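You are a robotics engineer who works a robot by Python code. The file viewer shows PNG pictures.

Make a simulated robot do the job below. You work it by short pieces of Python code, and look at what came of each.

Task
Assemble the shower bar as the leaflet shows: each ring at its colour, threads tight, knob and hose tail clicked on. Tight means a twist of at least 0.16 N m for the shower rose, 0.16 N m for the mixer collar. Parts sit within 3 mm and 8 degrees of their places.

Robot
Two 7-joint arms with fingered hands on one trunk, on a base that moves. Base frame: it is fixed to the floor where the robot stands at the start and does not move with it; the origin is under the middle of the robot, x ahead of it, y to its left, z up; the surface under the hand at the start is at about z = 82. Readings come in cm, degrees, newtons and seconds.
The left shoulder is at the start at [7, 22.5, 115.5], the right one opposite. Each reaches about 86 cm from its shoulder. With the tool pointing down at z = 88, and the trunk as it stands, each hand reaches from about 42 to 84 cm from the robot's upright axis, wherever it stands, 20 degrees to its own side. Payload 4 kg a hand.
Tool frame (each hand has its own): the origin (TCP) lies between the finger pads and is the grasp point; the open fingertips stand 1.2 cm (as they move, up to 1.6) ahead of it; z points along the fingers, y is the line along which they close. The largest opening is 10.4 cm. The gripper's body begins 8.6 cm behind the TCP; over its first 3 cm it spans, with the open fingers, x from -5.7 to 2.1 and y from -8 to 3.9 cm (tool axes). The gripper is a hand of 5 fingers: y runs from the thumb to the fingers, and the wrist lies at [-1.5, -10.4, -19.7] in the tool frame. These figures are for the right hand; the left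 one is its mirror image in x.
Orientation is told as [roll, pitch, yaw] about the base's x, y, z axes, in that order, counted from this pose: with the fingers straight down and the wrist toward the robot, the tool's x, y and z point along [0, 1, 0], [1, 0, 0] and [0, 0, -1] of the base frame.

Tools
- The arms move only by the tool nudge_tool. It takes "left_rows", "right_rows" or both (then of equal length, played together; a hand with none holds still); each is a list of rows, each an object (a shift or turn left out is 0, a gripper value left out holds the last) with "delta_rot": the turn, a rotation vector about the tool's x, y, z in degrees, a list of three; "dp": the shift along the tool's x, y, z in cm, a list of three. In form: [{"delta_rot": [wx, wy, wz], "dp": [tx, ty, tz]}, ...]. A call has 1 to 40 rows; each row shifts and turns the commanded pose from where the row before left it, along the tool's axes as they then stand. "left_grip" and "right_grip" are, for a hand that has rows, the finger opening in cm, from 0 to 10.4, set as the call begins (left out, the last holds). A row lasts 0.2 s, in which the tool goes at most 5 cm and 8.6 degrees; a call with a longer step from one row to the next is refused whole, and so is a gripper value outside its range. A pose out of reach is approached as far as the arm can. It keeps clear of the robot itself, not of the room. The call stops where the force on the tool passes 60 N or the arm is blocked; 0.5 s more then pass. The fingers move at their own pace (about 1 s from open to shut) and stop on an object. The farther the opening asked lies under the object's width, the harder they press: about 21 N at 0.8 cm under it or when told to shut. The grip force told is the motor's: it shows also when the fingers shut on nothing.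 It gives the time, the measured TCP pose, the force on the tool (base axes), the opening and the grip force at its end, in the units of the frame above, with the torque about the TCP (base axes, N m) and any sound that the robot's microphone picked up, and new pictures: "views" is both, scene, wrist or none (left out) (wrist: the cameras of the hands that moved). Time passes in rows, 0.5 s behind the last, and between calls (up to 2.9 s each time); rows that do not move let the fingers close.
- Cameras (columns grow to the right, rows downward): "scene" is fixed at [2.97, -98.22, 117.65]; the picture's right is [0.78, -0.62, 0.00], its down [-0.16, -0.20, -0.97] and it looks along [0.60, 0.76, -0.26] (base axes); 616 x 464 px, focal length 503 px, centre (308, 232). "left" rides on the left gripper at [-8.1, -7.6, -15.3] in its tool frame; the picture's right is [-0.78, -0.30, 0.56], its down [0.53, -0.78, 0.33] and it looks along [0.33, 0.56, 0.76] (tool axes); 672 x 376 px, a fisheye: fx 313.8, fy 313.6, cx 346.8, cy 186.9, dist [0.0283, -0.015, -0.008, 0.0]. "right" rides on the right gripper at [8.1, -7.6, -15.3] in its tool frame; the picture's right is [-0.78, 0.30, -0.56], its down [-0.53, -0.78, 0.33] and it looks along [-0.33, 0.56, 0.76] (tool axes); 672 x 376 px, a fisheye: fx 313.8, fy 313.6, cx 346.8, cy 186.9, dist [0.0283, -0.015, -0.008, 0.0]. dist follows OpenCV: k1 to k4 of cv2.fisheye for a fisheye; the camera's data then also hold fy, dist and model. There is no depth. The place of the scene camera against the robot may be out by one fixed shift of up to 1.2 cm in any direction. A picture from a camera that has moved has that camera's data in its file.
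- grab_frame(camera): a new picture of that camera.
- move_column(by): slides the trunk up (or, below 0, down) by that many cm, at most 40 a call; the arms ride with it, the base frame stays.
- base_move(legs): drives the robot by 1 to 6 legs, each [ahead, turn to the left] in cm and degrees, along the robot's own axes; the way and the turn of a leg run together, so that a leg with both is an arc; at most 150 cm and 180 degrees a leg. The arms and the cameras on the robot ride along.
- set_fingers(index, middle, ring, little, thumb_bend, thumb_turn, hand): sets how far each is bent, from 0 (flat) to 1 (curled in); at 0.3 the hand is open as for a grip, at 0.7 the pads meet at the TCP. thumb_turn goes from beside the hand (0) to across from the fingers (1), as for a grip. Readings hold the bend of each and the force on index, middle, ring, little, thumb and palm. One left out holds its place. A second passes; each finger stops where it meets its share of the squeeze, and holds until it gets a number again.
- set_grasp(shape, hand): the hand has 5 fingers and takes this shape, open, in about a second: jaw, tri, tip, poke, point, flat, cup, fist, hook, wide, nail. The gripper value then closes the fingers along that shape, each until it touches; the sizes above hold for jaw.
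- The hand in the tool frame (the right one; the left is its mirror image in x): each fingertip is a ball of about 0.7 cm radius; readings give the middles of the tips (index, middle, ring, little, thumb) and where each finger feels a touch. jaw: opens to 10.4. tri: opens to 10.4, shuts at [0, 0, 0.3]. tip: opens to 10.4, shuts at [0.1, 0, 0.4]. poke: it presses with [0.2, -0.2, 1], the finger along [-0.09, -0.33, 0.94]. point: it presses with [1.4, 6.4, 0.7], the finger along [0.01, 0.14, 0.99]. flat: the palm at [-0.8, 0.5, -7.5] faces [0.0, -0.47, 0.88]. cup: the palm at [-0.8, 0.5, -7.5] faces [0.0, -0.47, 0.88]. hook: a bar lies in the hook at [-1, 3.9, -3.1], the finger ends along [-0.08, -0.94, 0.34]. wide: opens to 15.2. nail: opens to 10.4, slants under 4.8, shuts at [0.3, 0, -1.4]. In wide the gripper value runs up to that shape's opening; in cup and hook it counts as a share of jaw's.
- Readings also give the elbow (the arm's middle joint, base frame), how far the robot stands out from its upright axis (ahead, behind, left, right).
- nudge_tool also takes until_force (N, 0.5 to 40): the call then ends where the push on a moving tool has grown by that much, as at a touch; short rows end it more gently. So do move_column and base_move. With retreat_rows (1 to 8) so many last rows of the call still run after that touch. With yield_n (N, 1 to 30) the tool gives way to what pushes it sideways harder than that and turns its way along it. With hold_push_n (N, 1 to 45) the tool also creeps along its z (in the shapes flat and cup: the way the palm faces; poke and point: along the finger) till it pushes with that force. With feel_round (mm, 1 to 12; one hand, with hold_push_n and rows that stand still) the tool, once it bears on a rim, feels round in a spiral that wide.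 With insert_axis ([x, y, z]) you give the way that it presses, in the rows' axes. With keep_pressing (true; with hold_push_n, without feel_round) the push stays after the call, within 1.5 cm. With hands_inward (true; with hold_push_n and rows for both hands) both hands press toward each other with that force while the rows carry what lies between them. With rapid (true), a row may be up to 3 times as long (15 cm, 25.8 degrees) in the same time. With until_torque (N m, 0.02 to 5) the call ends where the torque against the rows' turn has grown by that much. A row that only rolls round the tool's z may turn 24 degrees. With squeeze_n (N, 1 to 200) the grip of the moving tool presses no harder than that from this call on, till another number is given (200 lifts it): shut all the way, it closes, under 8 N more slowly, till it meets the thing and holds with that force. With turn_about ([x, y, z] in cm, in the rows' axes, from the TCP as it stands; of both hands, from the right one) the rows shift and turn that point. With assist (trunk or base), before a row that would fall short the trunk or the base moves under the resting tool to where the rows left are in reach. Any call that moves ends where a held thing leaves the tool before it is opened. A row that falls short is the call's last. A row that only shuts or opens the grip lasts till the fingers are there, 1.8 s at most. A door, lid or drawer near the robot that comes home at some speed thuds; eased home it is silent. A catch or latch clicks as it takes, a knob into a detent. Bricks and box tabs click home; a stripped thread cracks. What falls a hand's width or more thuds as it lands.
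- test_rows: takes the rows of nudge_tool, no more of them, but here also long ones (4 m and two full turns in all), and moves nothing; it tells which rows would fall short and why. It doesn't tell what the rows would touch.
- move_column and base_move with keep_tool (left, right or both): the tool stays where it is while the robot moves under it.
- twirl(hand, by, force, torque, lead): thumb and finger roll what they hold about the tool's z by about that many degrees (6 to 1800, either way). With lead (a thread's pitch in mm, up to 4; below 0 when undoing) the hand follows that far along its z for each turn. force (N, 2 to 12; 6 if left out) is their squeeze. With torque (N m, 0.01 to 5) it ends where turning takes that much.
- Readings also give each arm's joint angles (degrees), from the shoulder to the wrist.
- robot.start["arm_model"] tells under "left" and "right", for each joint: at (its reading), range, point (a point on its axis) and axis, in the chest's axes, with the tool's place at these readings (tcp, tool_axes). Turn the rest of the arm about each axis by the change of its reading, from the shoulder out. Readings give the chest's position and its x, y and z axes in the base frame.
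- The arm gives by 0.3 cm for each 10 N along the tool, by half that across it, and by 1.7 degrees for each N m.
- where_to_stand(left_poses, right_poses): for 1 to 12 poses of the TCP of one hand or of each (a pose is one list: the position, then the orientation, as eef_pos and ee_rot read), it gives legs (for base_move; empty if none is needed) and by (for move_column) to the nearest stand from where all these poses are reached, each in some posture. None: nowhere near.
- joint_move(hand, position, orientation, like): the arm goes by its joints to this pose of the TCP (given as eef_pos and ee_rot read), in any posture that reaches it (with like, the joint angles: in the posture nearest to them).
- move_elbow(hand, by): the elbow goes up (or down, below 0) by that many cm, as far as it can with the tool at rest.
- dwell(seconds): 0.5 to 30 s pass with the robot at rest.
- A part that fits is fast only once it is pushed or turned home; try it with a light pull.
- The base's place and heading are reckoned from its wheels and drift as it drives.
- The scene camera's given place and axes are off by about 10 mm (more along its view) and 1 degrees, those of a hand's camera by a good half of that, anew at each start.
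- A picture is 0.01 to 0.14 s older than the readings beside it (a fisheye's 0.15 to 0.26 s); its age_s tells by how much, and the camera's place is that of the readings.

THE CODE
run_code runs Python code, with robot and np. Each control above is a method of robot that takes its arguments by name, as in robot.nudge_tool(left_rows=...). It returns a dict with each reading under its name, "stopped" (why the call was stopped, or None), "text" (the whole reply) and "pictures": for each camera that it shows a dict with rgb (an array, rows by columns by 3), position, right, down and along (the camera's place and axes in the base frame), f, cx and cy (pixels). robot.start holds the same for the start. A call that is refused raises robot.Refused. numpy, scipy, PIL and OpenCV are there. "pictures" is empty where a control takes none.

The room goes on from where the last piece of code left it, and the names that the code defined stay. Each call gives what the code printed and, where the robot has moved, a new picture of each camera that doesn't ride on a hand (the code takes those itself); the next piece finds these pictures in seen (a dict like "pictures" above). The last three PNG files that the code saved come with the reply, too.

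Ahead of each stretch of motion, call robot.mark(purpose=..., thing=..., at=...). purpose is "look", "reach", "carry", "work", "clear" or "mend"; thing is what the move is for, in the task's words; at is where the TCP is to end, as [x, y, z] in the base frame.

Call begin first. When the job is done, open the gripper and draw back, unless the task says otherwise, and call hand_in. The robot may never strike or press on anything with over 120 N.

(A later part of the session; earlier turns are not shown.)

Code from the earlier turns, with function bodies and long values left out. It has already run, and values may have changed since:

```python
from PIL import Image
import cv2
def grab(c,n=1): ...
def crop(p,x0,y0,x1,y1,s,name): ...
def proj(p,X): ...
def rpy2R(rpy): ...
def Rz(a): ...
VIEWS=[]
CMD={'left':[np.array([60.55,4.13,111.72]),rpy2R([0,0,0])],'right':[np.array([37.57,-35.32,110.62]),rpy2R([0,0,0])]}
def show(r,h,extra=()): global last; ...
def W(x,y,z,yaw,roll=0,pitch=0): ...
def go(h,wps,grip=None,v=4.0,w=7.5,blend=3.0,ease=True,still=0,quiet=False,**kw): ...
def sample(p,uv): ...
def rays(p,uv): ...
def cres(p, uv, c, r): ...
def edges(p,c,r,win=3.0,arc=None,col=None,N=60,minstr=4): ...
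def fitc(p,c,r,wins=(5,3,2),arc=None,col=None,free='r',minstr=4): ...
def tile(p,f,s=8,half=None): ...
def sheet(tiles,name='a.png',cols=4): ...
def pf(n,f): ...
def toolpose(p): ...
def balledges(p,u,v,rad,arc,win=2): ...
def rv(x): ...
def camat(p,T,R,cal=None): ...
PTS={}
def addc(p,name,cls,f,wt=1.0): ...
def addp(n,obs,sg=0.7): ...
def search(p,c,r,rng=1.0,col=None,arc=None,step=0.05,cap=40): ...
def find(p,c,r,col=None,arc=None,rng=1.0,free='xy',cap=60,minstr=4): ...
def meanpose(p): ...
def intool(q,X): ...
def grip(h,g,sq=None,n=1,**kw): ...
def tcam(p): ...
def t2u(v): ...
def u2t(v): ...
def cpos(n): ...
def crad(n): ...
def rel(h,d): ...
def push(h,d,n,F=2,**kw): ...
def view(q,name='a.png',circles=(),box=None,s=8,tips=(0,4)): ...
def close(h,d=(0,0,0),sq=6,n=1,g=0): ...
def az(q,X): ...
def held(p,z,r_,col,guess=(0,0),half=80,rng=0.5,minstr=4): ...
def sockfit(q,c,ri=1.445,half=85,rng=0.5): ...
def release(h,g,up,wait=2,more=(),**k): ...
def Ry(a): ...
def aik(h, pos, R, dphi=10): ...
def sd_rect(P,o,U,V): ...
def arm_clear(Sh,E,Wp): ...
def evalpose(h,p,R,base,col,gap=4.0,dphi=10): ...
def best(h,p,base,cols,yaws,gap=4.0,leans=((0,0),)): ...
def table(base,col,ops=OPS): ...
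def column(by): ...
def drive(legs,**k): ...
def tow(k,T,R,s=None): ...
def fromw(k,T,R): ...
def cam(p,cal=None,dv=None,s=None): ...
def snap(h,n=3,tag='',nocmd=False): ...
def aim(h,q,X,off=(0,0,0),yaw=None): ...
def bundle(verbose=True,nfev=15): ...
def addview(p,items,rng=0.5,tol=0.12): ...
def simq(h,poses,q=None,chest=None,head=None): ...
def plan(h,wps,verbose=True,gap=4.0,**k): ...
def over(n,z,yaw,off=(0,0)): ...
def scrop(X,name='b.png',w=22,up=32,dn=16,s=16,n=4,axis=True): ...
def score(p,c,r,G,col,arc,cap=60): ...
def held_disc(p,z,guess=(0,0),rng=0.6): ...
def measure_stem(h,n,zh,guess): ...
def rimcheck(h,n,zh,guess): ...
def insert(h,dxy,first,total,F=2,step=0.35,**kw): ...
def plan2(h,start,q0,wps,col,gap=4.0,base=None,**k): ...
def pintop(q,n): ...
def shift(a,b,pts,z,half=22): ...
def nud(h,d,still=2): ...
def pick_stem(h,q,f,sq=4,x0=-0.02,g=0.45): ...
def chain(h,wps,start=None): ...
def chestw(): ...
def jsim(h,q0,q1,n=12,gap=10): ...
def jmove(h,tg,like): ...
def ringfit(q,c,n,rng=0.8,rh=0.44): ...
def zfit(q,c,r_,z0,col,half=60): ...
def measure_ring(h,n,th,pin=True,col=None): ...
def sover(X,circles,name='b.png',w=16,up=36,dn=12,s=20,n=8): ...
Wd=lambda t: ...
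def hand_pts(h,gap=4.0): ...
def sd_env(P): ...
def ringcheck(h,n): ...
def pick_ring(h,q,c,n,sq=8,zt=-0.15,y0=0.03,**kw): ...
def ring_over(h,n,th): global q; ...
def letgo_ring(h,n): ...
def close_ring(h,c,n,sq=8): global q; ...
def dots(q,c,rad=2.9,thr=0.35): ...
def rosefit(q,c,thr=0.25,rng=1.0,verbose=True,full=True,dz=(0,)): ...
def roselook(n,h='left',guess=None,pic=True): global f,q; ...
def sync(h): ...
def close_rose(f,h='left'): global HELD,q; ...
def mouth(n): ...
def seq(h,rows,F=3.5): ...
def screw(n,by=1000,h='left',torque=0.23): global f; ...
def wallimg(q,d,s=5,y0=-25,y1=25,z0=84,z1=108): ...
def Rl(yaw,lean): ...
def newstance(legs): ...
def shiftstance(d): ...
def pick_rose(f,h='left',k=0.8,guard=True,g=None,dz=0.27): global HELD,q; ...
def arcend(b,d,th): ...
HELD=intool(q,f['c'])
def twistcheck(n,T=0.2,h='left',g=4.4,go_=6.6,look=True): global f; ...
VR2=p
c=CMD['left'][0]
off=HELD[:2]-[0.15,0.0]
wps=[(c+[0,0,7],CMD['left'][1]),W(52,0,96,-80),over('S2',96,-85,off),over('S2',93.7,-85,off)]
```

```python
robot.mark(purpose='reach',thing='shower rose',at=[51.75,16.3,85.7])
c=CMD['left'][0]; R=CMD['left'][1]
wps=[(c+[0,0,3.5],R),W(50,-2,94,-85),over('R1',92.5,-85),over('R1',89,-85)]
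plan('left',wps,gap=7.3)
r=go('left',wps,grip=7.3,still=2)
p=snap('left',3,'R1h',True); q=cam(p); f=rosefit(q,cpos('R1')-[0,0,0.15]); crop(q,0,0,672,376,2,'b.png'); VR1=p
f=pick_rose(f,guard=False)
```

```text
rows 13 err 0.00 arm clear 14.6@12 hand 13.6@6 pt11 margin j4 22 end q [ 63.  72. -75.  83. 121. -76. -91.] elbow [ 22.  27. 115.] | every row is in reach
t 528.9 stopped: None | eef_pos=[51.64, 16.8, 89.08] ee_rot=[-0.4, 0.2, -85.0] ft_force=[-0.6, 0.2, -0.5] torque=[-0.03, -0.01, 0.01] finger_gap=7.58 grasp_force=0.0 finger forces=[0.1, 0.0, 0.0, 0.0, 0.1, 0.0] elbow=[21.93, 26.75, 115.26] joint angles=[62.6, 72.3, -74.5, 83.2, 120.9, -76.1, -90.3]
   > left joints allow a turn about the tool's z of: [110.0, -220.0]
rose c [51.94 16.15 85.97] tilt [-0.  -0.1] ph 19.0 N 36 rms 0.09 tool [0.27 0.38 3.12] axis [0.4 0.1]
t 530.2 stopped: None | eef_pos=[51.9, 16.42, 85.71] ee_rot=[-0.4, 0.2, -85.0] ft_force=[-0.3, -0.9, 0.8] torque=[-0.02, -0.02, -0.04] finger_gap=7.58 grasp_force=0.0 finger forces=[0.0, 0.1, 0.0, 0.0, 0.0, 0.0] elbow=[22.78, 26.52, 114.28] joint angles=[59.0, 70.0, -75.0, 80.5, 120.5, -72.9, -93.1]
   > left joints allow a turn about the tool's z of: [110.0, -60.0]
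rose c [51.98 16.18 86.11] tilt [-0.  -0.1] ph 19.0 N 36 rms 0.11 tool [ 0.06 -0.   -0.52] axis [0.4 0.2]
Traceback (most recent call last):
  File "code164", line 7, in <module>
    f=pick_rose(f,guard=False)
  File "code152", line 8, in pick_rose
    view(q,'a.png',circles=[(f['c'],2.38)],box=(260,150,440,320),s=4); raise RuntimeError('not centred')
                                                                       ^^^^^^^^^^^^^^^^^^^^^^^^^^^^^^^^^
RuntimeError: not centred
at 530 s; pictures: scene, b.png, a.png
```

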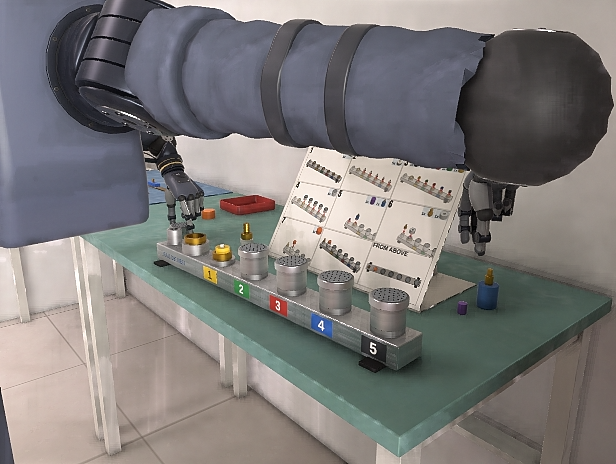

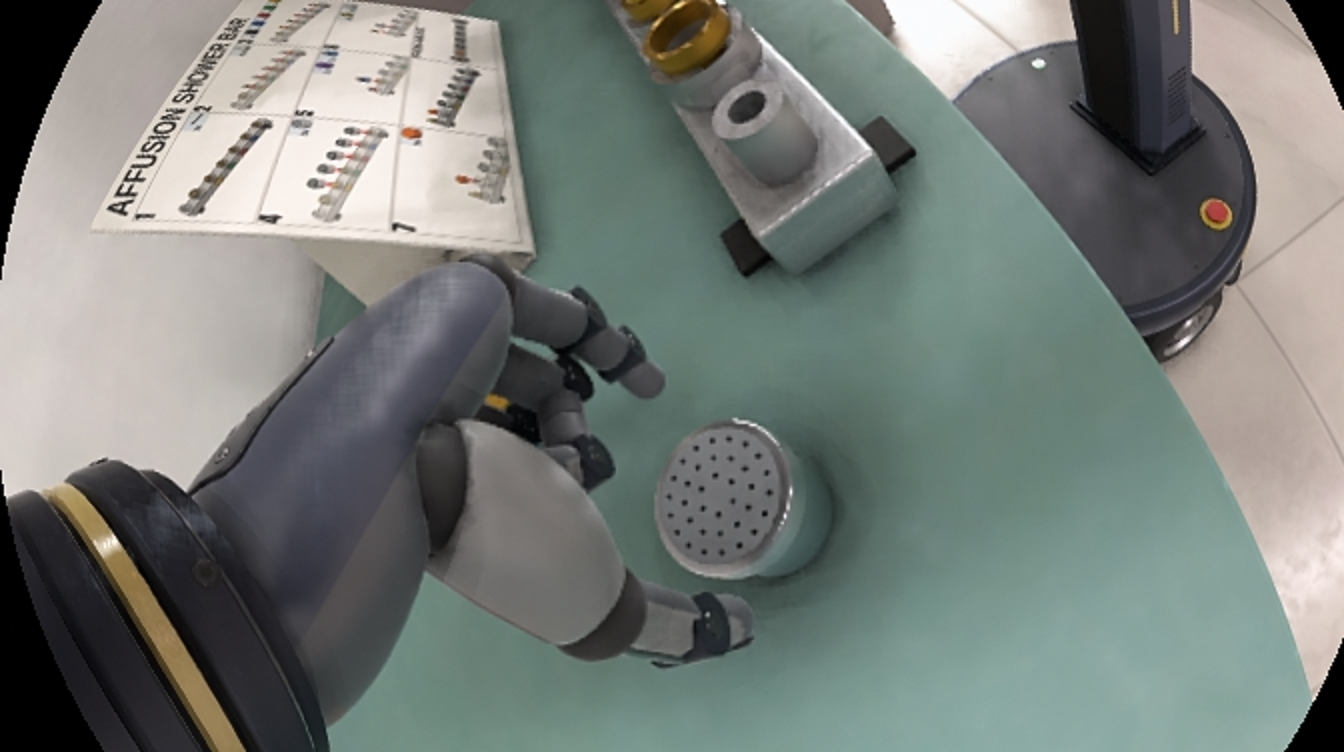

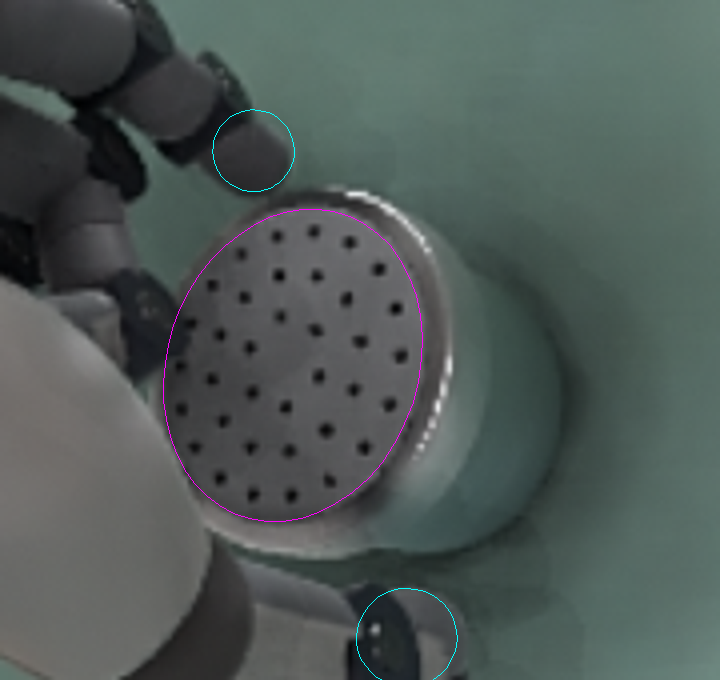

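```python
r=robot.nudge_tool(left_rows=[{'dp':[0,0,-0.2]}]+[{'dp':[0,0,0]}]*5,left_grip=4.4,squeeze_n=9); show(r,'left',['fingertips','touch'])
p=snap('left',3,'rosegrip',True); q=cam(p); f=rosefit(q,f['c']); HELD=intool(q,f['c'])
assert abs(f['tilt']).max()<2 and r['left_grasp_force']>6
robot.mark(purpose='carry',thing='shower rose',at=[46.5,-14.2,91.3])
sync('left'); CMD['left'][1]=rpy2R([0,0,-85])
c=CMD['left'][0]; off=HELD[:2]+[0.1,0.0]
wps=[(c+[0,0,7],CMD['left'][1]),W(50,4,96,-87),over('S1',95.5,-90,off),over('S1',93.7,-90,off)]
plan('left',wps,gap=5.6)
r=go('left',wps,still=3)
f=roselook('S1'); d=mouth('S1')
```

```text
t 531.9 stopped: None | eef_pos=[51.87, 16.48, 85.83] ee_rot=[-0.4, 0.2, -85.0] ft_force=[0.7, -0.4, -0.2] torque=[-0.05, 0.03, -0.04] finger_gap=4.91 grasp_force=8.9 finger forces=[8.8, 0.0, 0.0, 0.1, 8.5, 0.0] elbow=[22.78, 26.52, 114.28] joint angles=[59.2, 69.9, -74.9, 80.6, 120.4, -73.1, -92.9] fingertips=[[0.04, 3.1, 0.42], [0.87, -0.35, -5.54], [2.53, -0.71, -6.35], [3.59, -0.71, -6.92], [-0.02, -3.34, 0.28]] touch=[[0.03, 2.72, 0.58], None, None, None, [0.02, -2.86, 0.39]]
   > left joints allow a turn about the tool's z of: [110.0, -60.0]
rose c [51.91 16.2  86.06] tilt [-0.1 -0.1] ph 18.4 N 36 rms 0.10 tool [-0.02  0.04 -0.27] axis [0.4 0.2]
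sync [51.84 16.22 85.83] [ -0.4   0.2 -84.9]
rows 12 err 0.00 arm clear 13.5@0 hand 15.5@6 pt11 margin j4 19 end q [ 69.  54. -79. 124.  96. -60. -34.] elbow [ 31.  23. 113.] | every row is in reach
t 535.0 stopped: None | eef_pos=[46.74, -13.86, 93.66] ee_rot=[-0.1, 0.1, -90.1] ft_force=[-0.5, -0.1, -1.5] torque=[0.0, 0.01, -0.02] finger_gap=4.86 grasp_force=9.1 finger forces=[8.4, 0.0, 0.0, 0.0, 8.5, 0.0] elbow=[31.48, 22.86, 113.18] joint angles=[68.2, 53.6, -78.9, 123.3, 95.7, -59.7, -34.2]
   > left joints allow a turn about the tool's z of: [170.0, -70.0]
rose c [ 46.76 -14.18  93.88] tilt [ 0.2 -1.3] ph 13.2 N 36 rms 0.10 tool [-0.02  0.03 -0.25] axis [ 1.5 -0.2]
map [-0.22  0.06  5.7 ] rose-map [0.22 0.03 5.94]
mouth [0.09 0.02 3.95] map [-0.22  0.06  5.7 ] mouth-map [ 0.31 -0.04 -1.74]
at 535 s; pictures: scene, a.png, b.png
```

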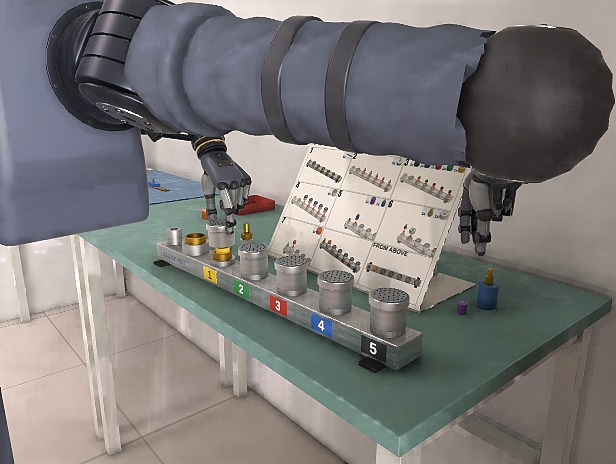

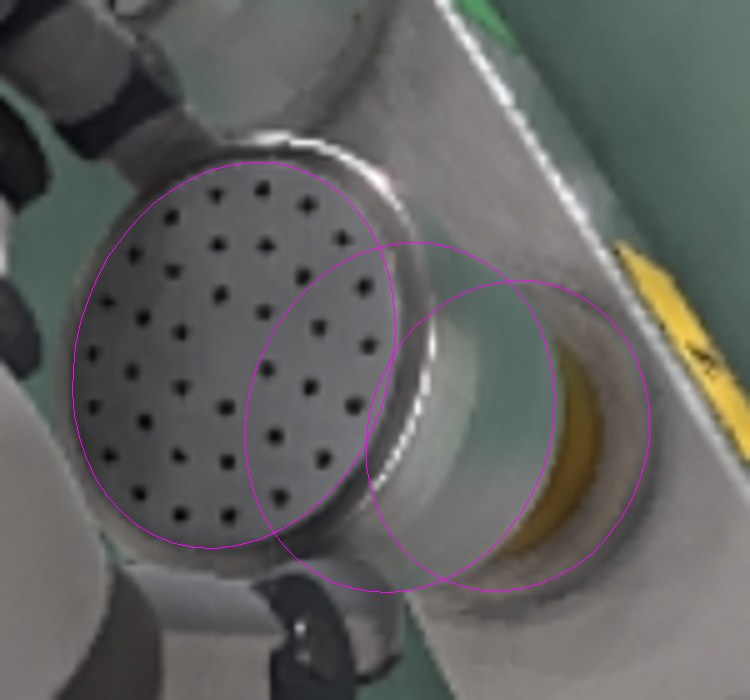

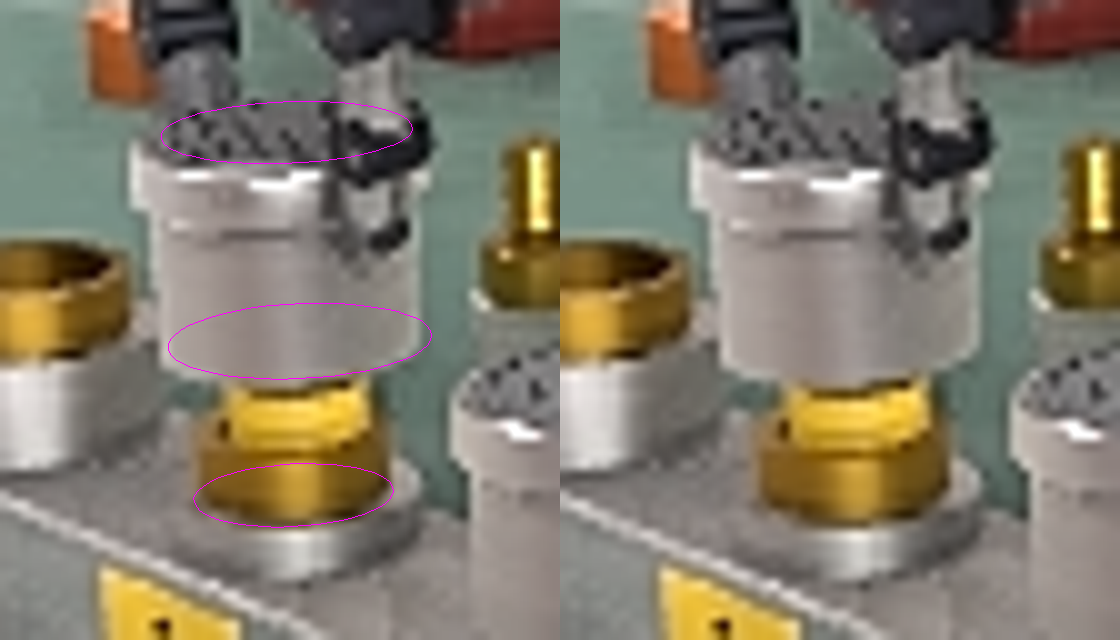

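```python
r=seq('left',[[-0.08,0.03,0.3],[0,0,0.4],[0,0,0.4],[0,0,0.4],[0,0,0.2]]+[[0,0,0.18]]*7,F=3)
f=roselook('S1'); d=mouth('S1')
if abs(f['tilt']).max()<1.2 and abs(f['c'][2]-91.62)<0.2 and np.abs(intool(q,f['c'])[:2]).max()<0.28:
    robot.mark(purpose='work',thing='shower rose',at=[46.5,-14.2,90.8])
    r=screw('S1')
```

```text
t 537.5 stopped: stopped in row 10 (left hand): the force on the tool changed by as much as was asked; the commanded pose now lies on the row's line, as far along as the tool got | eef_pos=[46.6, -13.94, 91.39] ee_rot=[-0.1, 0.0, -90.0] ft_force=[4.3, -0.6, -2.8] torque=[-0.04, 0.0, 0.01] finger_gap=4.83 grasp_force=9.5 finger forces=[8.5, 0.0, 0.0, 0.1, 7.6, 0.0] elbow=[31.17, 22.6, 111.92] joint angles=[65.7, 53.5, -80.1, 122.7, 93.0, -57.8, -35.2] touch=[[0.1, 2.72, 0.55], None, None, None, [0.18, -2.89, 0.34]]
   > left joints allow a turn about the tool's z of: [170.0, -110.0]
rose c [ 46.87 -14.19  91.56] tilt [-0.3  0. ] ph 12.4 N 36 rms 0.11 tool [ 0.16  0.02 -0.22] axis [0.1 0.2]
map [-0.16  0.04  3.4 ] rose-map [0.33 0.02 3.62]
mouth [0.16 0.04 3.98] map [-0.16  0.04  3.4 ] mouth-map [ 0.32 -0.    0.58]
t 596.8 stopped: None | eef_pos=[46.31, -13.95, 90.94] ee_rot=[-0.1, 0.0, -90.1] ft_force=[0.2, 0.8, 0.1] torque=[-0.03, 0.01, -0.03] finger_gap=7.15 grasp_force=0.1 finger forces=[0.0, 0.0, 0.1, 0.0, 0.0, 0.0] elbow=[31.07, 22.31, 111.84] joint angles=[65.1, 53.4, -80.4, 122.5, 92.5, -57.4, -35.5] fingertips=[[-1.1, 3.41, 0.39], [0.93, -0.23, -5.06], [2.47, -0.55, -5.9], [3.7, -0.76, -6.5], [1.24, -3.53, 0.46]]
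   > fingers rolled: 894.0
   > strokes: 30
sync [ 46.33 -14.22  90.94] [ -0.1   0.  -90. ]
rose c [ 46.75 -14.24  91.02] tilt [-0.3 -0.1] ph 12.5 N 36 rms 0.11 tool [ 0.35  0.01 -0.09] axis [0.3 0.2]
map [ 0.14 -0.03  2.99] rose-map [ 0.21 -0.03  3.08]
at 597 s; pictures: scene, a.png, b.png
```

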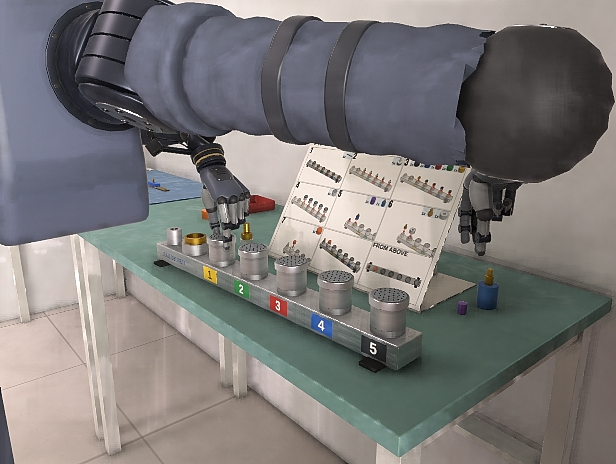

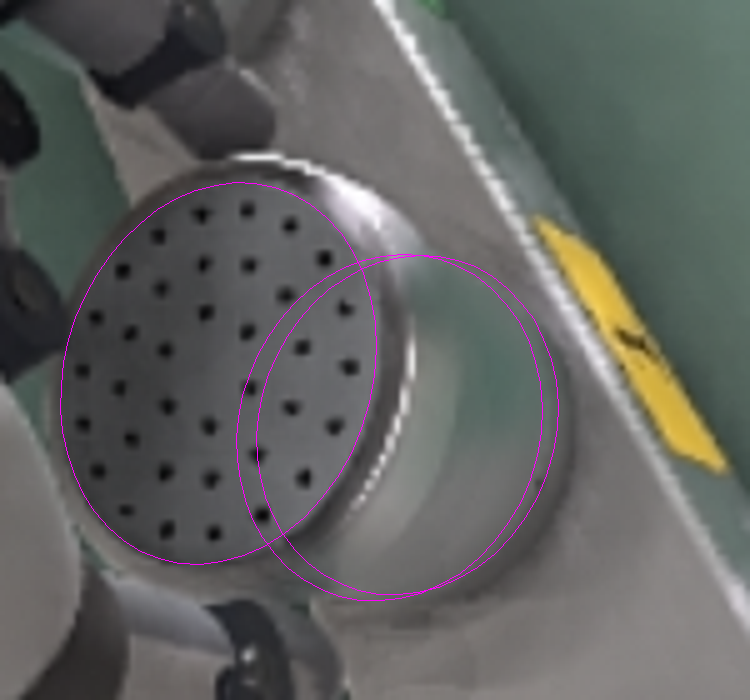

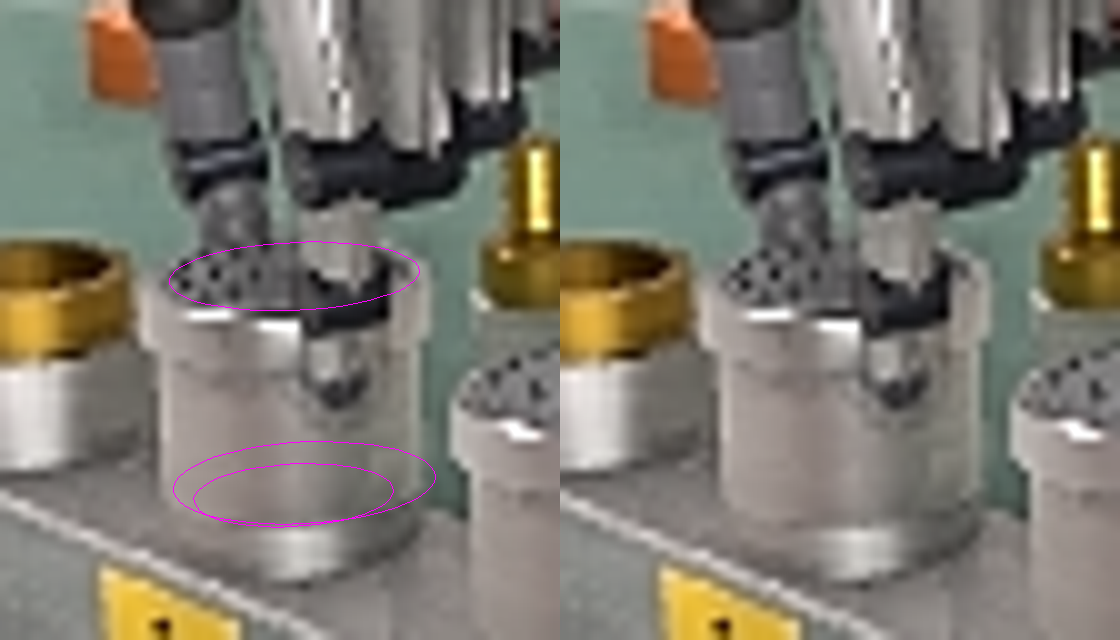

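```python
ph0=f['ph']
r=robot.nudge_tool(left_rows=[{'dp':[0.13,0,0.1]},{'dp':[0.13,0,0.12]},{'dp':[0,0,0]}],left_grip=6.8); show(r,'left')
f=roselook('S1',guess=f['c'],pic=False)
r=robot.nudge_tool(left_rows=[{'dp':[0,0,0]}]*4,left_grip=4.4,squeeze_n=12); show(r,'left',['mean force'])
r=robot.nudge_tool(left_rows=[{'delta_rot':[0,0,1.2]}]*30,until_torque=0.2); show(r,'left'); sync('left')
f=roselook('S1',guess=f['c']); print('turned',(ph0-f['ph']+10)%60-10)
```

```text
t 597.7 stopped: None | eef_pos=[46.66, -14.07, 90.71] ee_rot=[-0.1, 0.0, -90.1] ft_force=[-0.5, -0.2, -0.3] torque=[0.01, 0.01, 0.0] finger_gap=7.13 grasp_force=0.0 finger forces=[0.0, 0.0, 0.1, 0.1, 0.0, 0.0] elbow=[31.21, 22.59, 111.97] joint angles=[64.8, 53.1, -80.5, 121.8, 92.5, -57.3, -36.0]
   > left joints allow a turn about the tool's z of: [170.0, -110.0]
rose c [ 46.82 -14.34  90.95] tilt [-0.2 -0.4] ph 12.7 N 36 rms 0.11 tool [ 0.08  0.02 -0.33] axis [0.5 0.2]
map [-0.19 -0.11  2.68] rose-map [ 0.28 -0.13  3.01]
t 599.5 stopped: None | eef_pos=[46.66, -14.1, 90.7] ee_rot=[-0.1, 0.0, -90.0] ft_force=[0.5, -0.7, -0.2] torque=[-0.02, -0.01, -0.02] finger_gap=4.88 grasp_force=11.9 finger forces=[11.7, 0.0, 0.0, 0.0, 10.7, 0.0] elbow=[31.21, 22.59, 111.97] joint angles=[64.8, 53.1, -80.5, 121.8, 92.5, -57.3, -36.0] mean force=[0.03, -0.76, -0.16]
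   > left joints allow a turn about the tool's z of: [170.0, -110.0]
t 601.2 stopped: stopped in row 5 (left hand): the torque grew by the amount asked; the commanded pose is now the measured one | eef_pos=[46.82, -14.08, 90.79] ee_rot=[-0.2, -0.1, -94.8] ft_force=[-0.7, 0.3, -0.6] torque=[0.04, 0.01, 0.25] finger_gap=4.78 grasp_force=10.4 finger forces=[10.5, 0.0, 0.1, 0.0, 10.8, 0.1] elbow=[31.74, 22.14, 111.59] joint angles=[65.0, 51.7, -80.1, 119.9, 95.7, -59.6, -41.8]
   > left joints allow a turn about the tool's z of: [170.0, -160.0]
   > stopped in row 5 (left hand): the torque grew by the amount asked; the commanded pose is now the measured one
sync [ 46.84 -14.35  90.79] [ -0.2  -0.1 -94.7]
rose c [ 46.77 -14.25  91.04] tilt [-0.2 -0.2] ph 12.6 N 36 rms 0.10 tool [-0.03 -0.1  -0.39] axis [ 0.4 -0. ]
map [-0.26 -0.12  2.72] rose-map [ 0.23 -0.04  3.1 ]
turned -0.04523763055538943
at 601 s; pictures: scene, a.png, b.png
```

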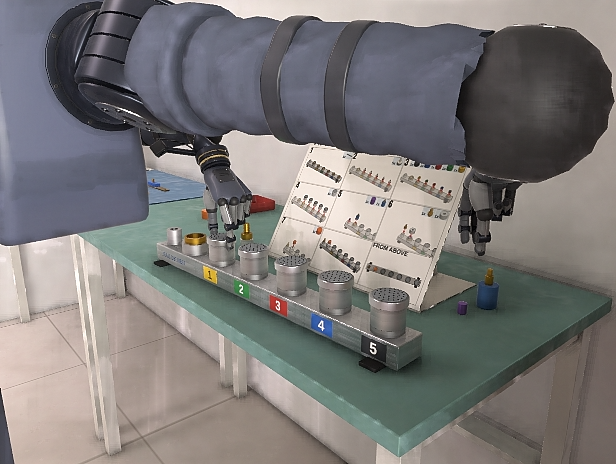

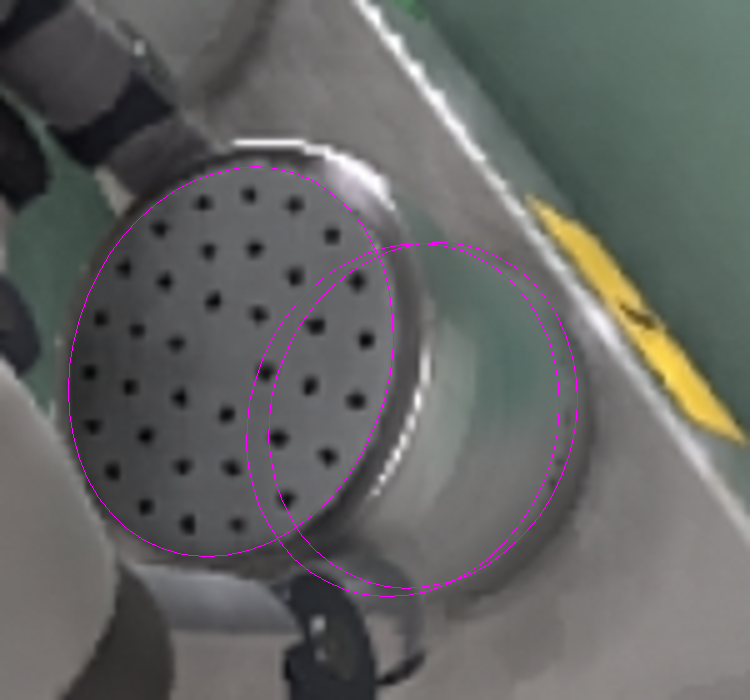

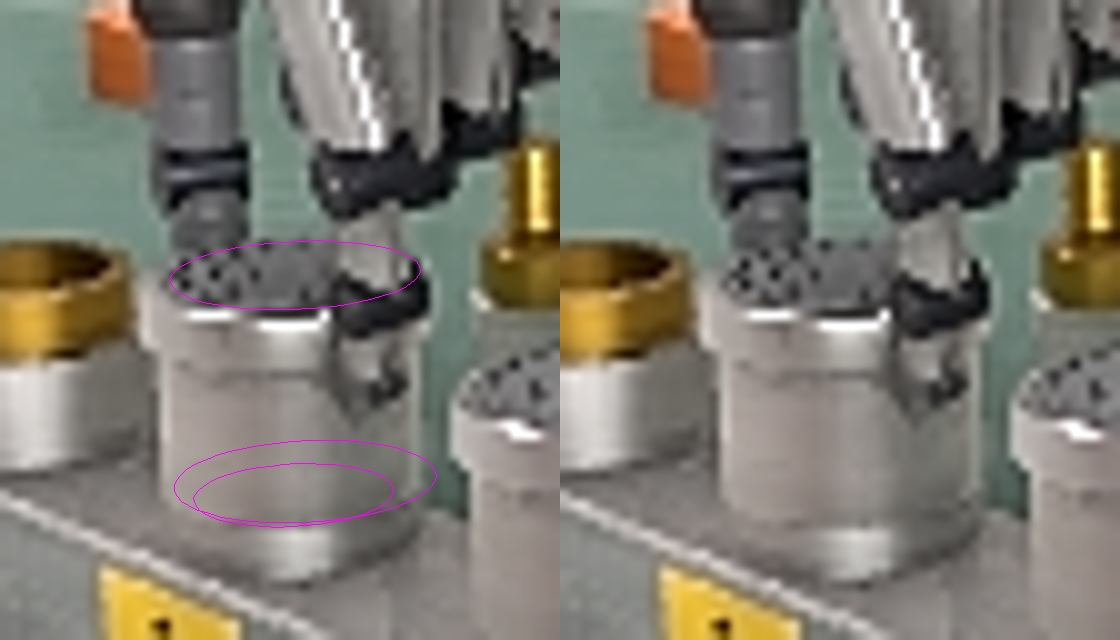

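```python
r=robot.nudge_tool(left_rows=[{'dp':[0,0,0]}],left_grip=7.0); show(r,'left')
robot.mark(purpose='reach',thing='hose tail',at=[63.4,4.66,91])
c=CMD['left'][0]; R=CMD['left'][1]
wps=[(c+[0,0,3.5],R),W(53,-3,94,-88),over(PTS['tail'],91,-80)]
plan('left',wps,gap=7)
r=go('left',wps,still=2)
p=snap('left',6,'tailh',True); q=cam(p); crop(q,0,0,672,376,2,'a.png'); VT=p
uv=proj(q,(cpos('mix')+cpos('inletT'))/2).astype(int); print(uv); crop(q,max(0,uv[0]-70),max(0,uv[1]-90),min(672,uv[0]+70),uv[1]+80,6,'b.png')
```

```text
t 602.8 stopped: None | eef_pos=[46.83, -14.08, 90.79] ee_rot=[-0.4, -0.1, -95.2] ft_force=[0.3, 0.2, 0.2] torque=[0.0, -0.02, 0.01] finger_gap=7.12 grasp_force=0.0 finger forces=[0.0, 0.0, 0.0, 0.0, 0.0, 0.0] elbow=[32.26, 22.11, 111.39] joint angles=[65.0, 51.6, -80.1, 119.7, 96.0, -59.7, -42.3]
   > left joints allow a turn about the tool's z of: [170.0, -160.0]
rows 9 err 0.00 arm clear 16.6@8 hand 4.7@8 pt10 margin j4 23 end q [ 69.  51. -73.  75. 112. -72. -71.] elbow [ 33.  22. 113.] | every row is in reach
t 605.1 stopped: None | eef_pos=[63.54, 4.54, 91.12] ee_rot=[0.0, 0.2, -80.3] ft_force=[-0.1, 0.2, 0.5] torque=[-0.02, 0.04, 0.0] finger_gap=7.11 grasp_force=0.1 finger forces=[0.0, 0.0, 0.1, 0.0, 0.0, 0.0] elbow=[32.99, 21.83, 112.54] joint angles=[68.3, 50.5, -71.9, 75.7, 110.9, -73.0, -70.3]
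   > left joints allow a turn about the tool's z of: [110.0, -220.0]
[584  67]
at 605 s; pictures: scene, a.png, b.png
```

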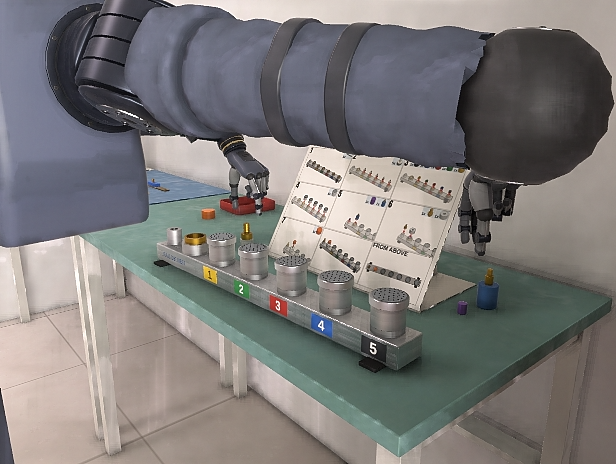

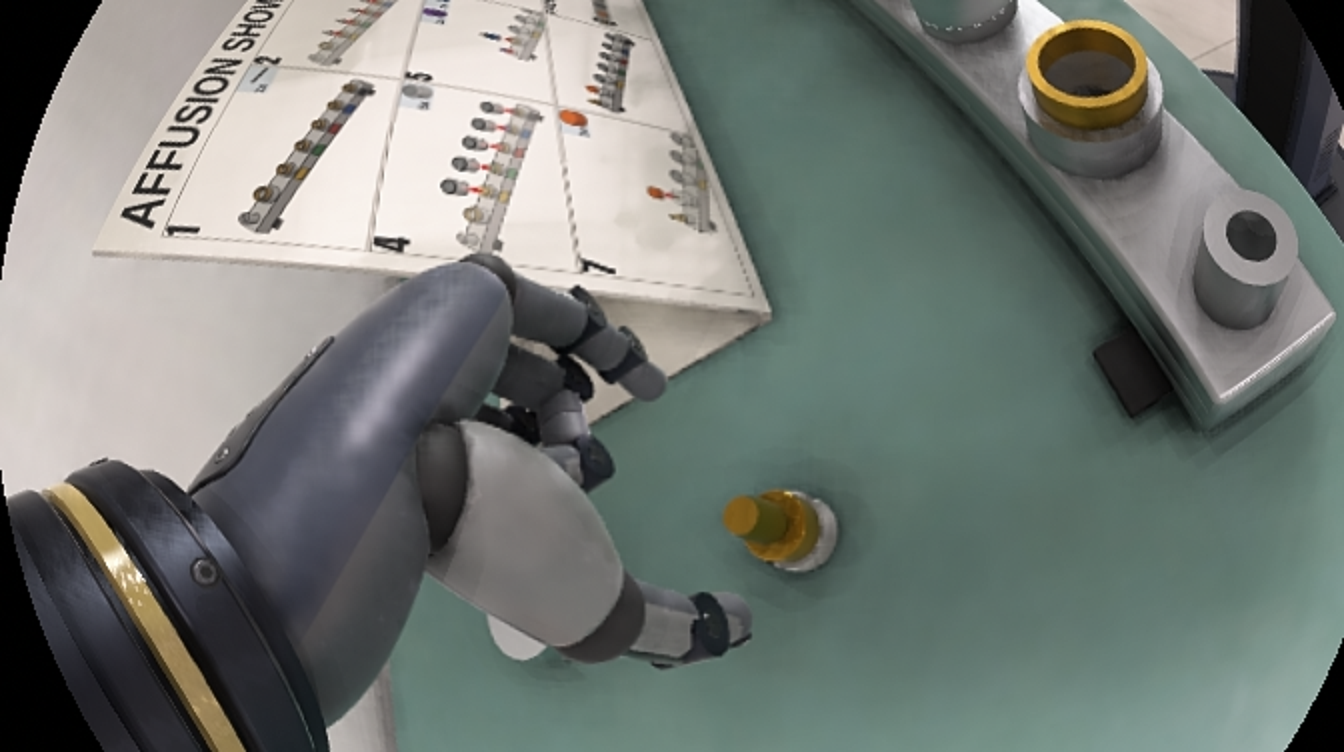

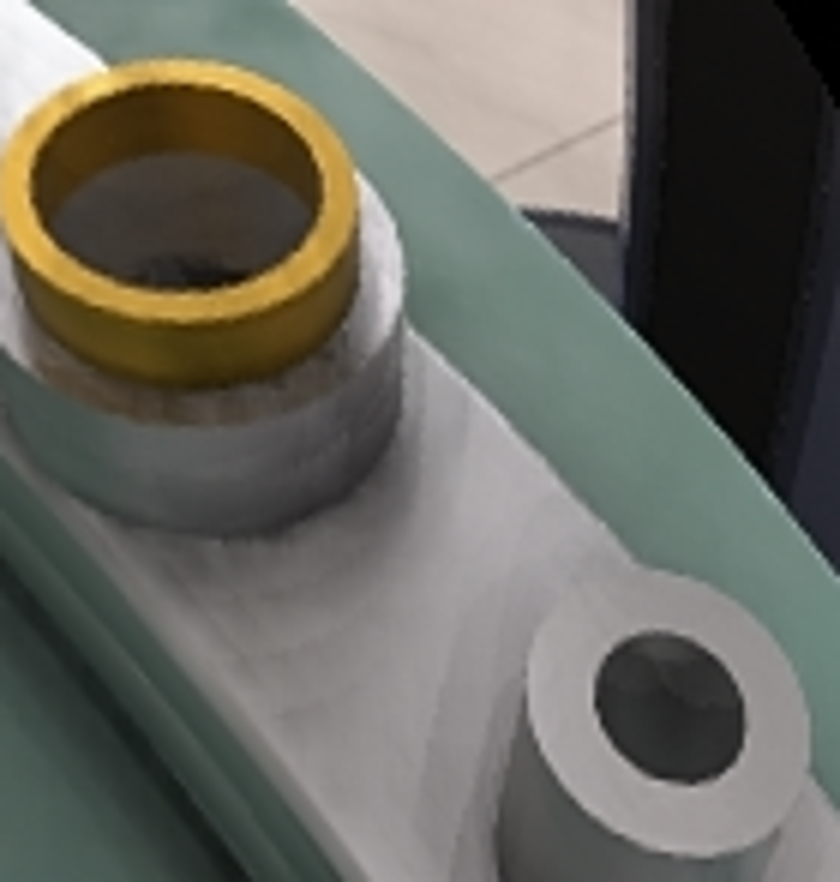

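```python
TL,TR,BL=PTS['leafTL'],PTS['leafTR'],PTS['leafBL']
def leaf(q,u0,u1,v0,v1,s=40):
    U=(TR-TL); Vv=(BL-TL); nu=int((u1-u0)*np.linalg.norm(U)*s); nv=int((v1-v0)*np.linalg.norm(Vv)*s)
    a,b=np.meshgrid(np.linspace(u0,u1,nu),np.linspace(v0,v1,nv)); X=TL+a[...,None]*U+b[...,None]*Vv
    uv=proj(q,X).astype(np.float32); return Image.fromarray(cv2.remap(q['rgb'],uv[...,0],uv[...,1],cv2.INTER_CUBIC))
def res(q,u,v):
    X=TL+u*(TR-TL)+v*(BL-TL); a=proj(q,X); 
    if not(8<a[0]<664 and 8<a[1]<368) or np.hypot(a[0]-q['cx'],a[1]-q['cy'])>340 or (X-q['position'])@np.cross(TR-TL,BL-TL)*np.sign(np.cross(TR-TL,BL-TL)[0])<0: return 0
    J=np.stack([proj(q,X+(TR-TL)/42*.1)-a,proj(q,X+(BL-TL)/30*.1)-a])*10; return np.sqrt(abs(np.linalg.det(J)))
pr=snap('right',8,'leafR',True)
out=[]
for (u,v) in ((0.5,0.55),(0.83,0.55),(0.17,0.83),(0.5,0.83)):
    sc=sorted([(res(cam(w),u,v),i) for i,w in enumerate(VIEWS) if w.get('hand')],reverse=True)[:12]; print((u,v),[(round(a,1),i,VIEWS[i]['tag'],VIEWS[i]['hand'][0]) for a,i in sc])
    out.append([leaf(cam(VIEWS[i]),u-0.17,u+0.17,v-0.17,v+0.17,28) for a,i in sc[:12:3]])
sheet(sum(out,[]),'a.png',4)
```

```text
(0.5, 0.55) [(np.float64(9.8), 29, 'inS3', 'l'), (np.float64(9.7), 28, 'rimS3', 'l'), (np.float64(9.7), 27, 'inS3', 'l'), (np.float64(9.5), 26, 'overS3', 'l'), (np.float64(9.2), 30, 'aboveS3', 'l'), (np.float64(9.2), 129, 'roseS2', 'l'), (np.float64(9.1), 128, 'roseS2', 'l'), (np.float64(9.1), 75, 'inS3', 'r'), (np.float64(9.0), 76, 'open', 'r'), (np.float64(9.0), 73, 'inS3', 'r'), (np.float64(9.0), 74, 'overS3', 'r'), (np.float64(8.9), 72, 'overS3', 'r')]
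(0.83, 0.55) [(np.float64(10.2), 42, 'inS4', 'l'), (np.float64(10.0), 93, 'in', 'l'), (np.float64(10.0), 102, 'roseS4', 'l'), (np.float64(10.0), 94, 'open', 'l'), (np.float64(10.0), 92, 'in', 'l'), (np.float64(10.0), 91, 'in', 'l'), (np.float64(9.9), 101, 'roseS4', 'l'), (np.float64(9.9), 100, 'roseS4', 'l'), (np.float64(9.9), 99, 'roseS4on', 'l'), (np.float64(9.9), 89, 'overS4', 'l'), (np.float64(9.8), 37, 'lost', 'l'), (np.float64(9.8), 36, 'overS4', 'l')]
(0.17, 0.83) [(np.float64(9.8), 55, 'inS1', 'r'), (np.float64(9.7), 137, 'roseS1', 'l'), (np.float64(9.6), 136, 'roseS1', 'l'), (np.float64(9.5), 54, 'overS1', 'r'), (np.float64(9.5), 135, 'roseS1', 'l'), (np.float64(9.4), 134, 'roseS1', 'l'), (np.float64(9.4), 11, 'inS2', 'l'), (np.float64(9.3), 12, 'relS2', 'l'), (np.float64(9.2), 18, 'inS1', 'l'), (np.float64(9.1), 24, 'afterdrive', 'l'), (np.float64(9.0), 133, 'roseS1', 'l'), (np.float64(9.0), 10, 'rimS2', 'l')]
(0.5, 0.83) [(np.float64(9.9), 29, 'inS3', 'l'), (np.float64(9.7), 28, 'rimS3', 'l'), (np.float64(9.6), 27, 'inS3', 'l'), (np.float64(9.3), 26, 'overS3', 'l'), (np.float64(9.0), 129, 'roseS2', 'l'), (np.float64(9.0), 75, 'inS3', 'r'), (np.float64(8.9), 76, 'open', 'r'), (np.float64(8.9), 30, 'aboveS3', 'l'), (np.float64(8.9), 128, 'roseS2', 'l'), (np.float64(8.9), 11, 'inS2', 'l'), (np.float64(8.9), 12, 'relS2', 'l'), (np.float64(8.8), 73, 'inS3', 'r')]
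at 605 s; pictures: a.png
```

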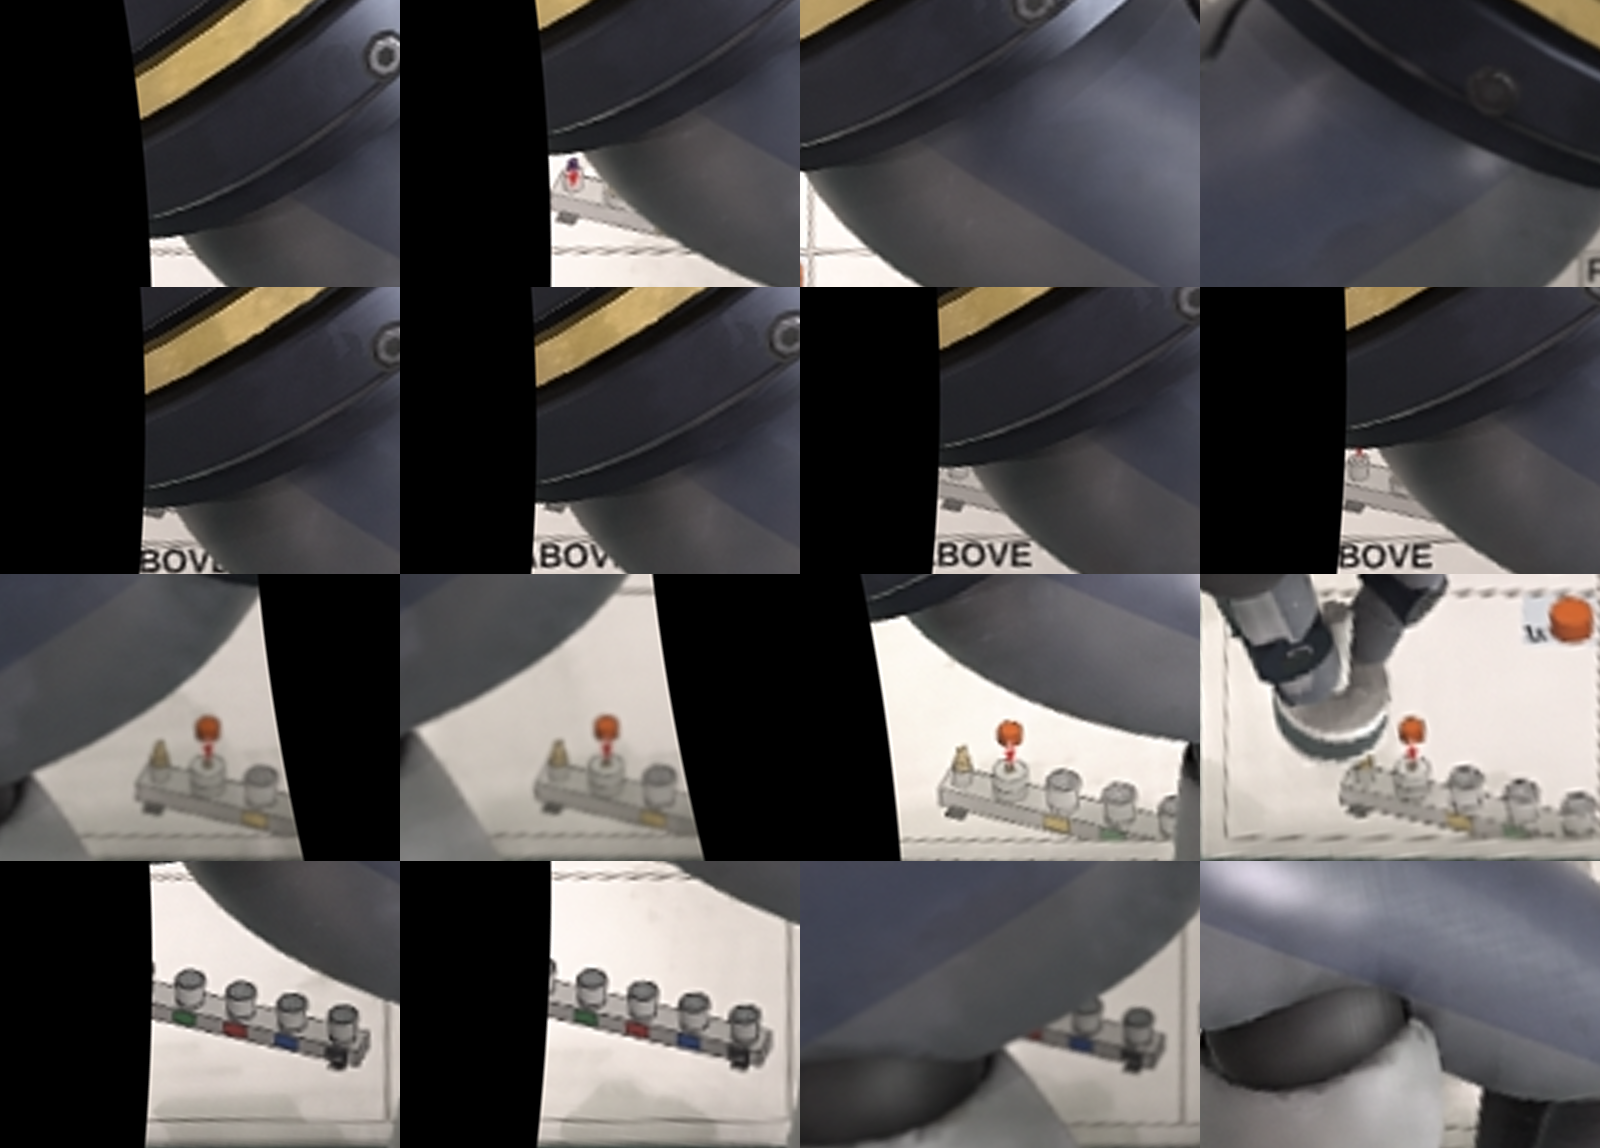

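```python
qr=cam(pr); a=leaf(qr,0.64,1.0,0.36,0.72,60); a.save('a.png')
ims=[]
for v,w in ((VT,40),(VR2,32),(VIEWS[86],32),([v for v in VIEWS if v['tag']=='st2'][0],40)):
    q_=cam(v); uv=proj(q_,PTS['tail']-[0,0,2.8]); M=np.float32([[225/w,0,225-uv[0]*225/w],[0,225/w,225-uv[1]*225/w]]); ims.append(Image.fromarray(cv2.warpAffine(v['rgb'],M,(450,450),flags=cv2.INTER_CUBIC)))
S=grab('scene',12); sc=cam(S); uv=proj(sc,PTS['tail']-[0,0,2.8]); w=16; M=np.float32([[225/w,0,225-uv[0]*225/w],[0,225/w,225-uv[1]*225/w]]); ims.append(Image.fromarray(cv2.warpAffine(S['rgb'],M,(450,450),flags=cv2.INTER_CUBIC)))
sheet(ims,'b.png',3)
leaf(cam(VIEWS[0]),0,1,0,1,36).save('c.png'); print(VIEWS[0]['tag'])
```

```text
start
at 605 s; pictures: a.png, b.png, c.png
```

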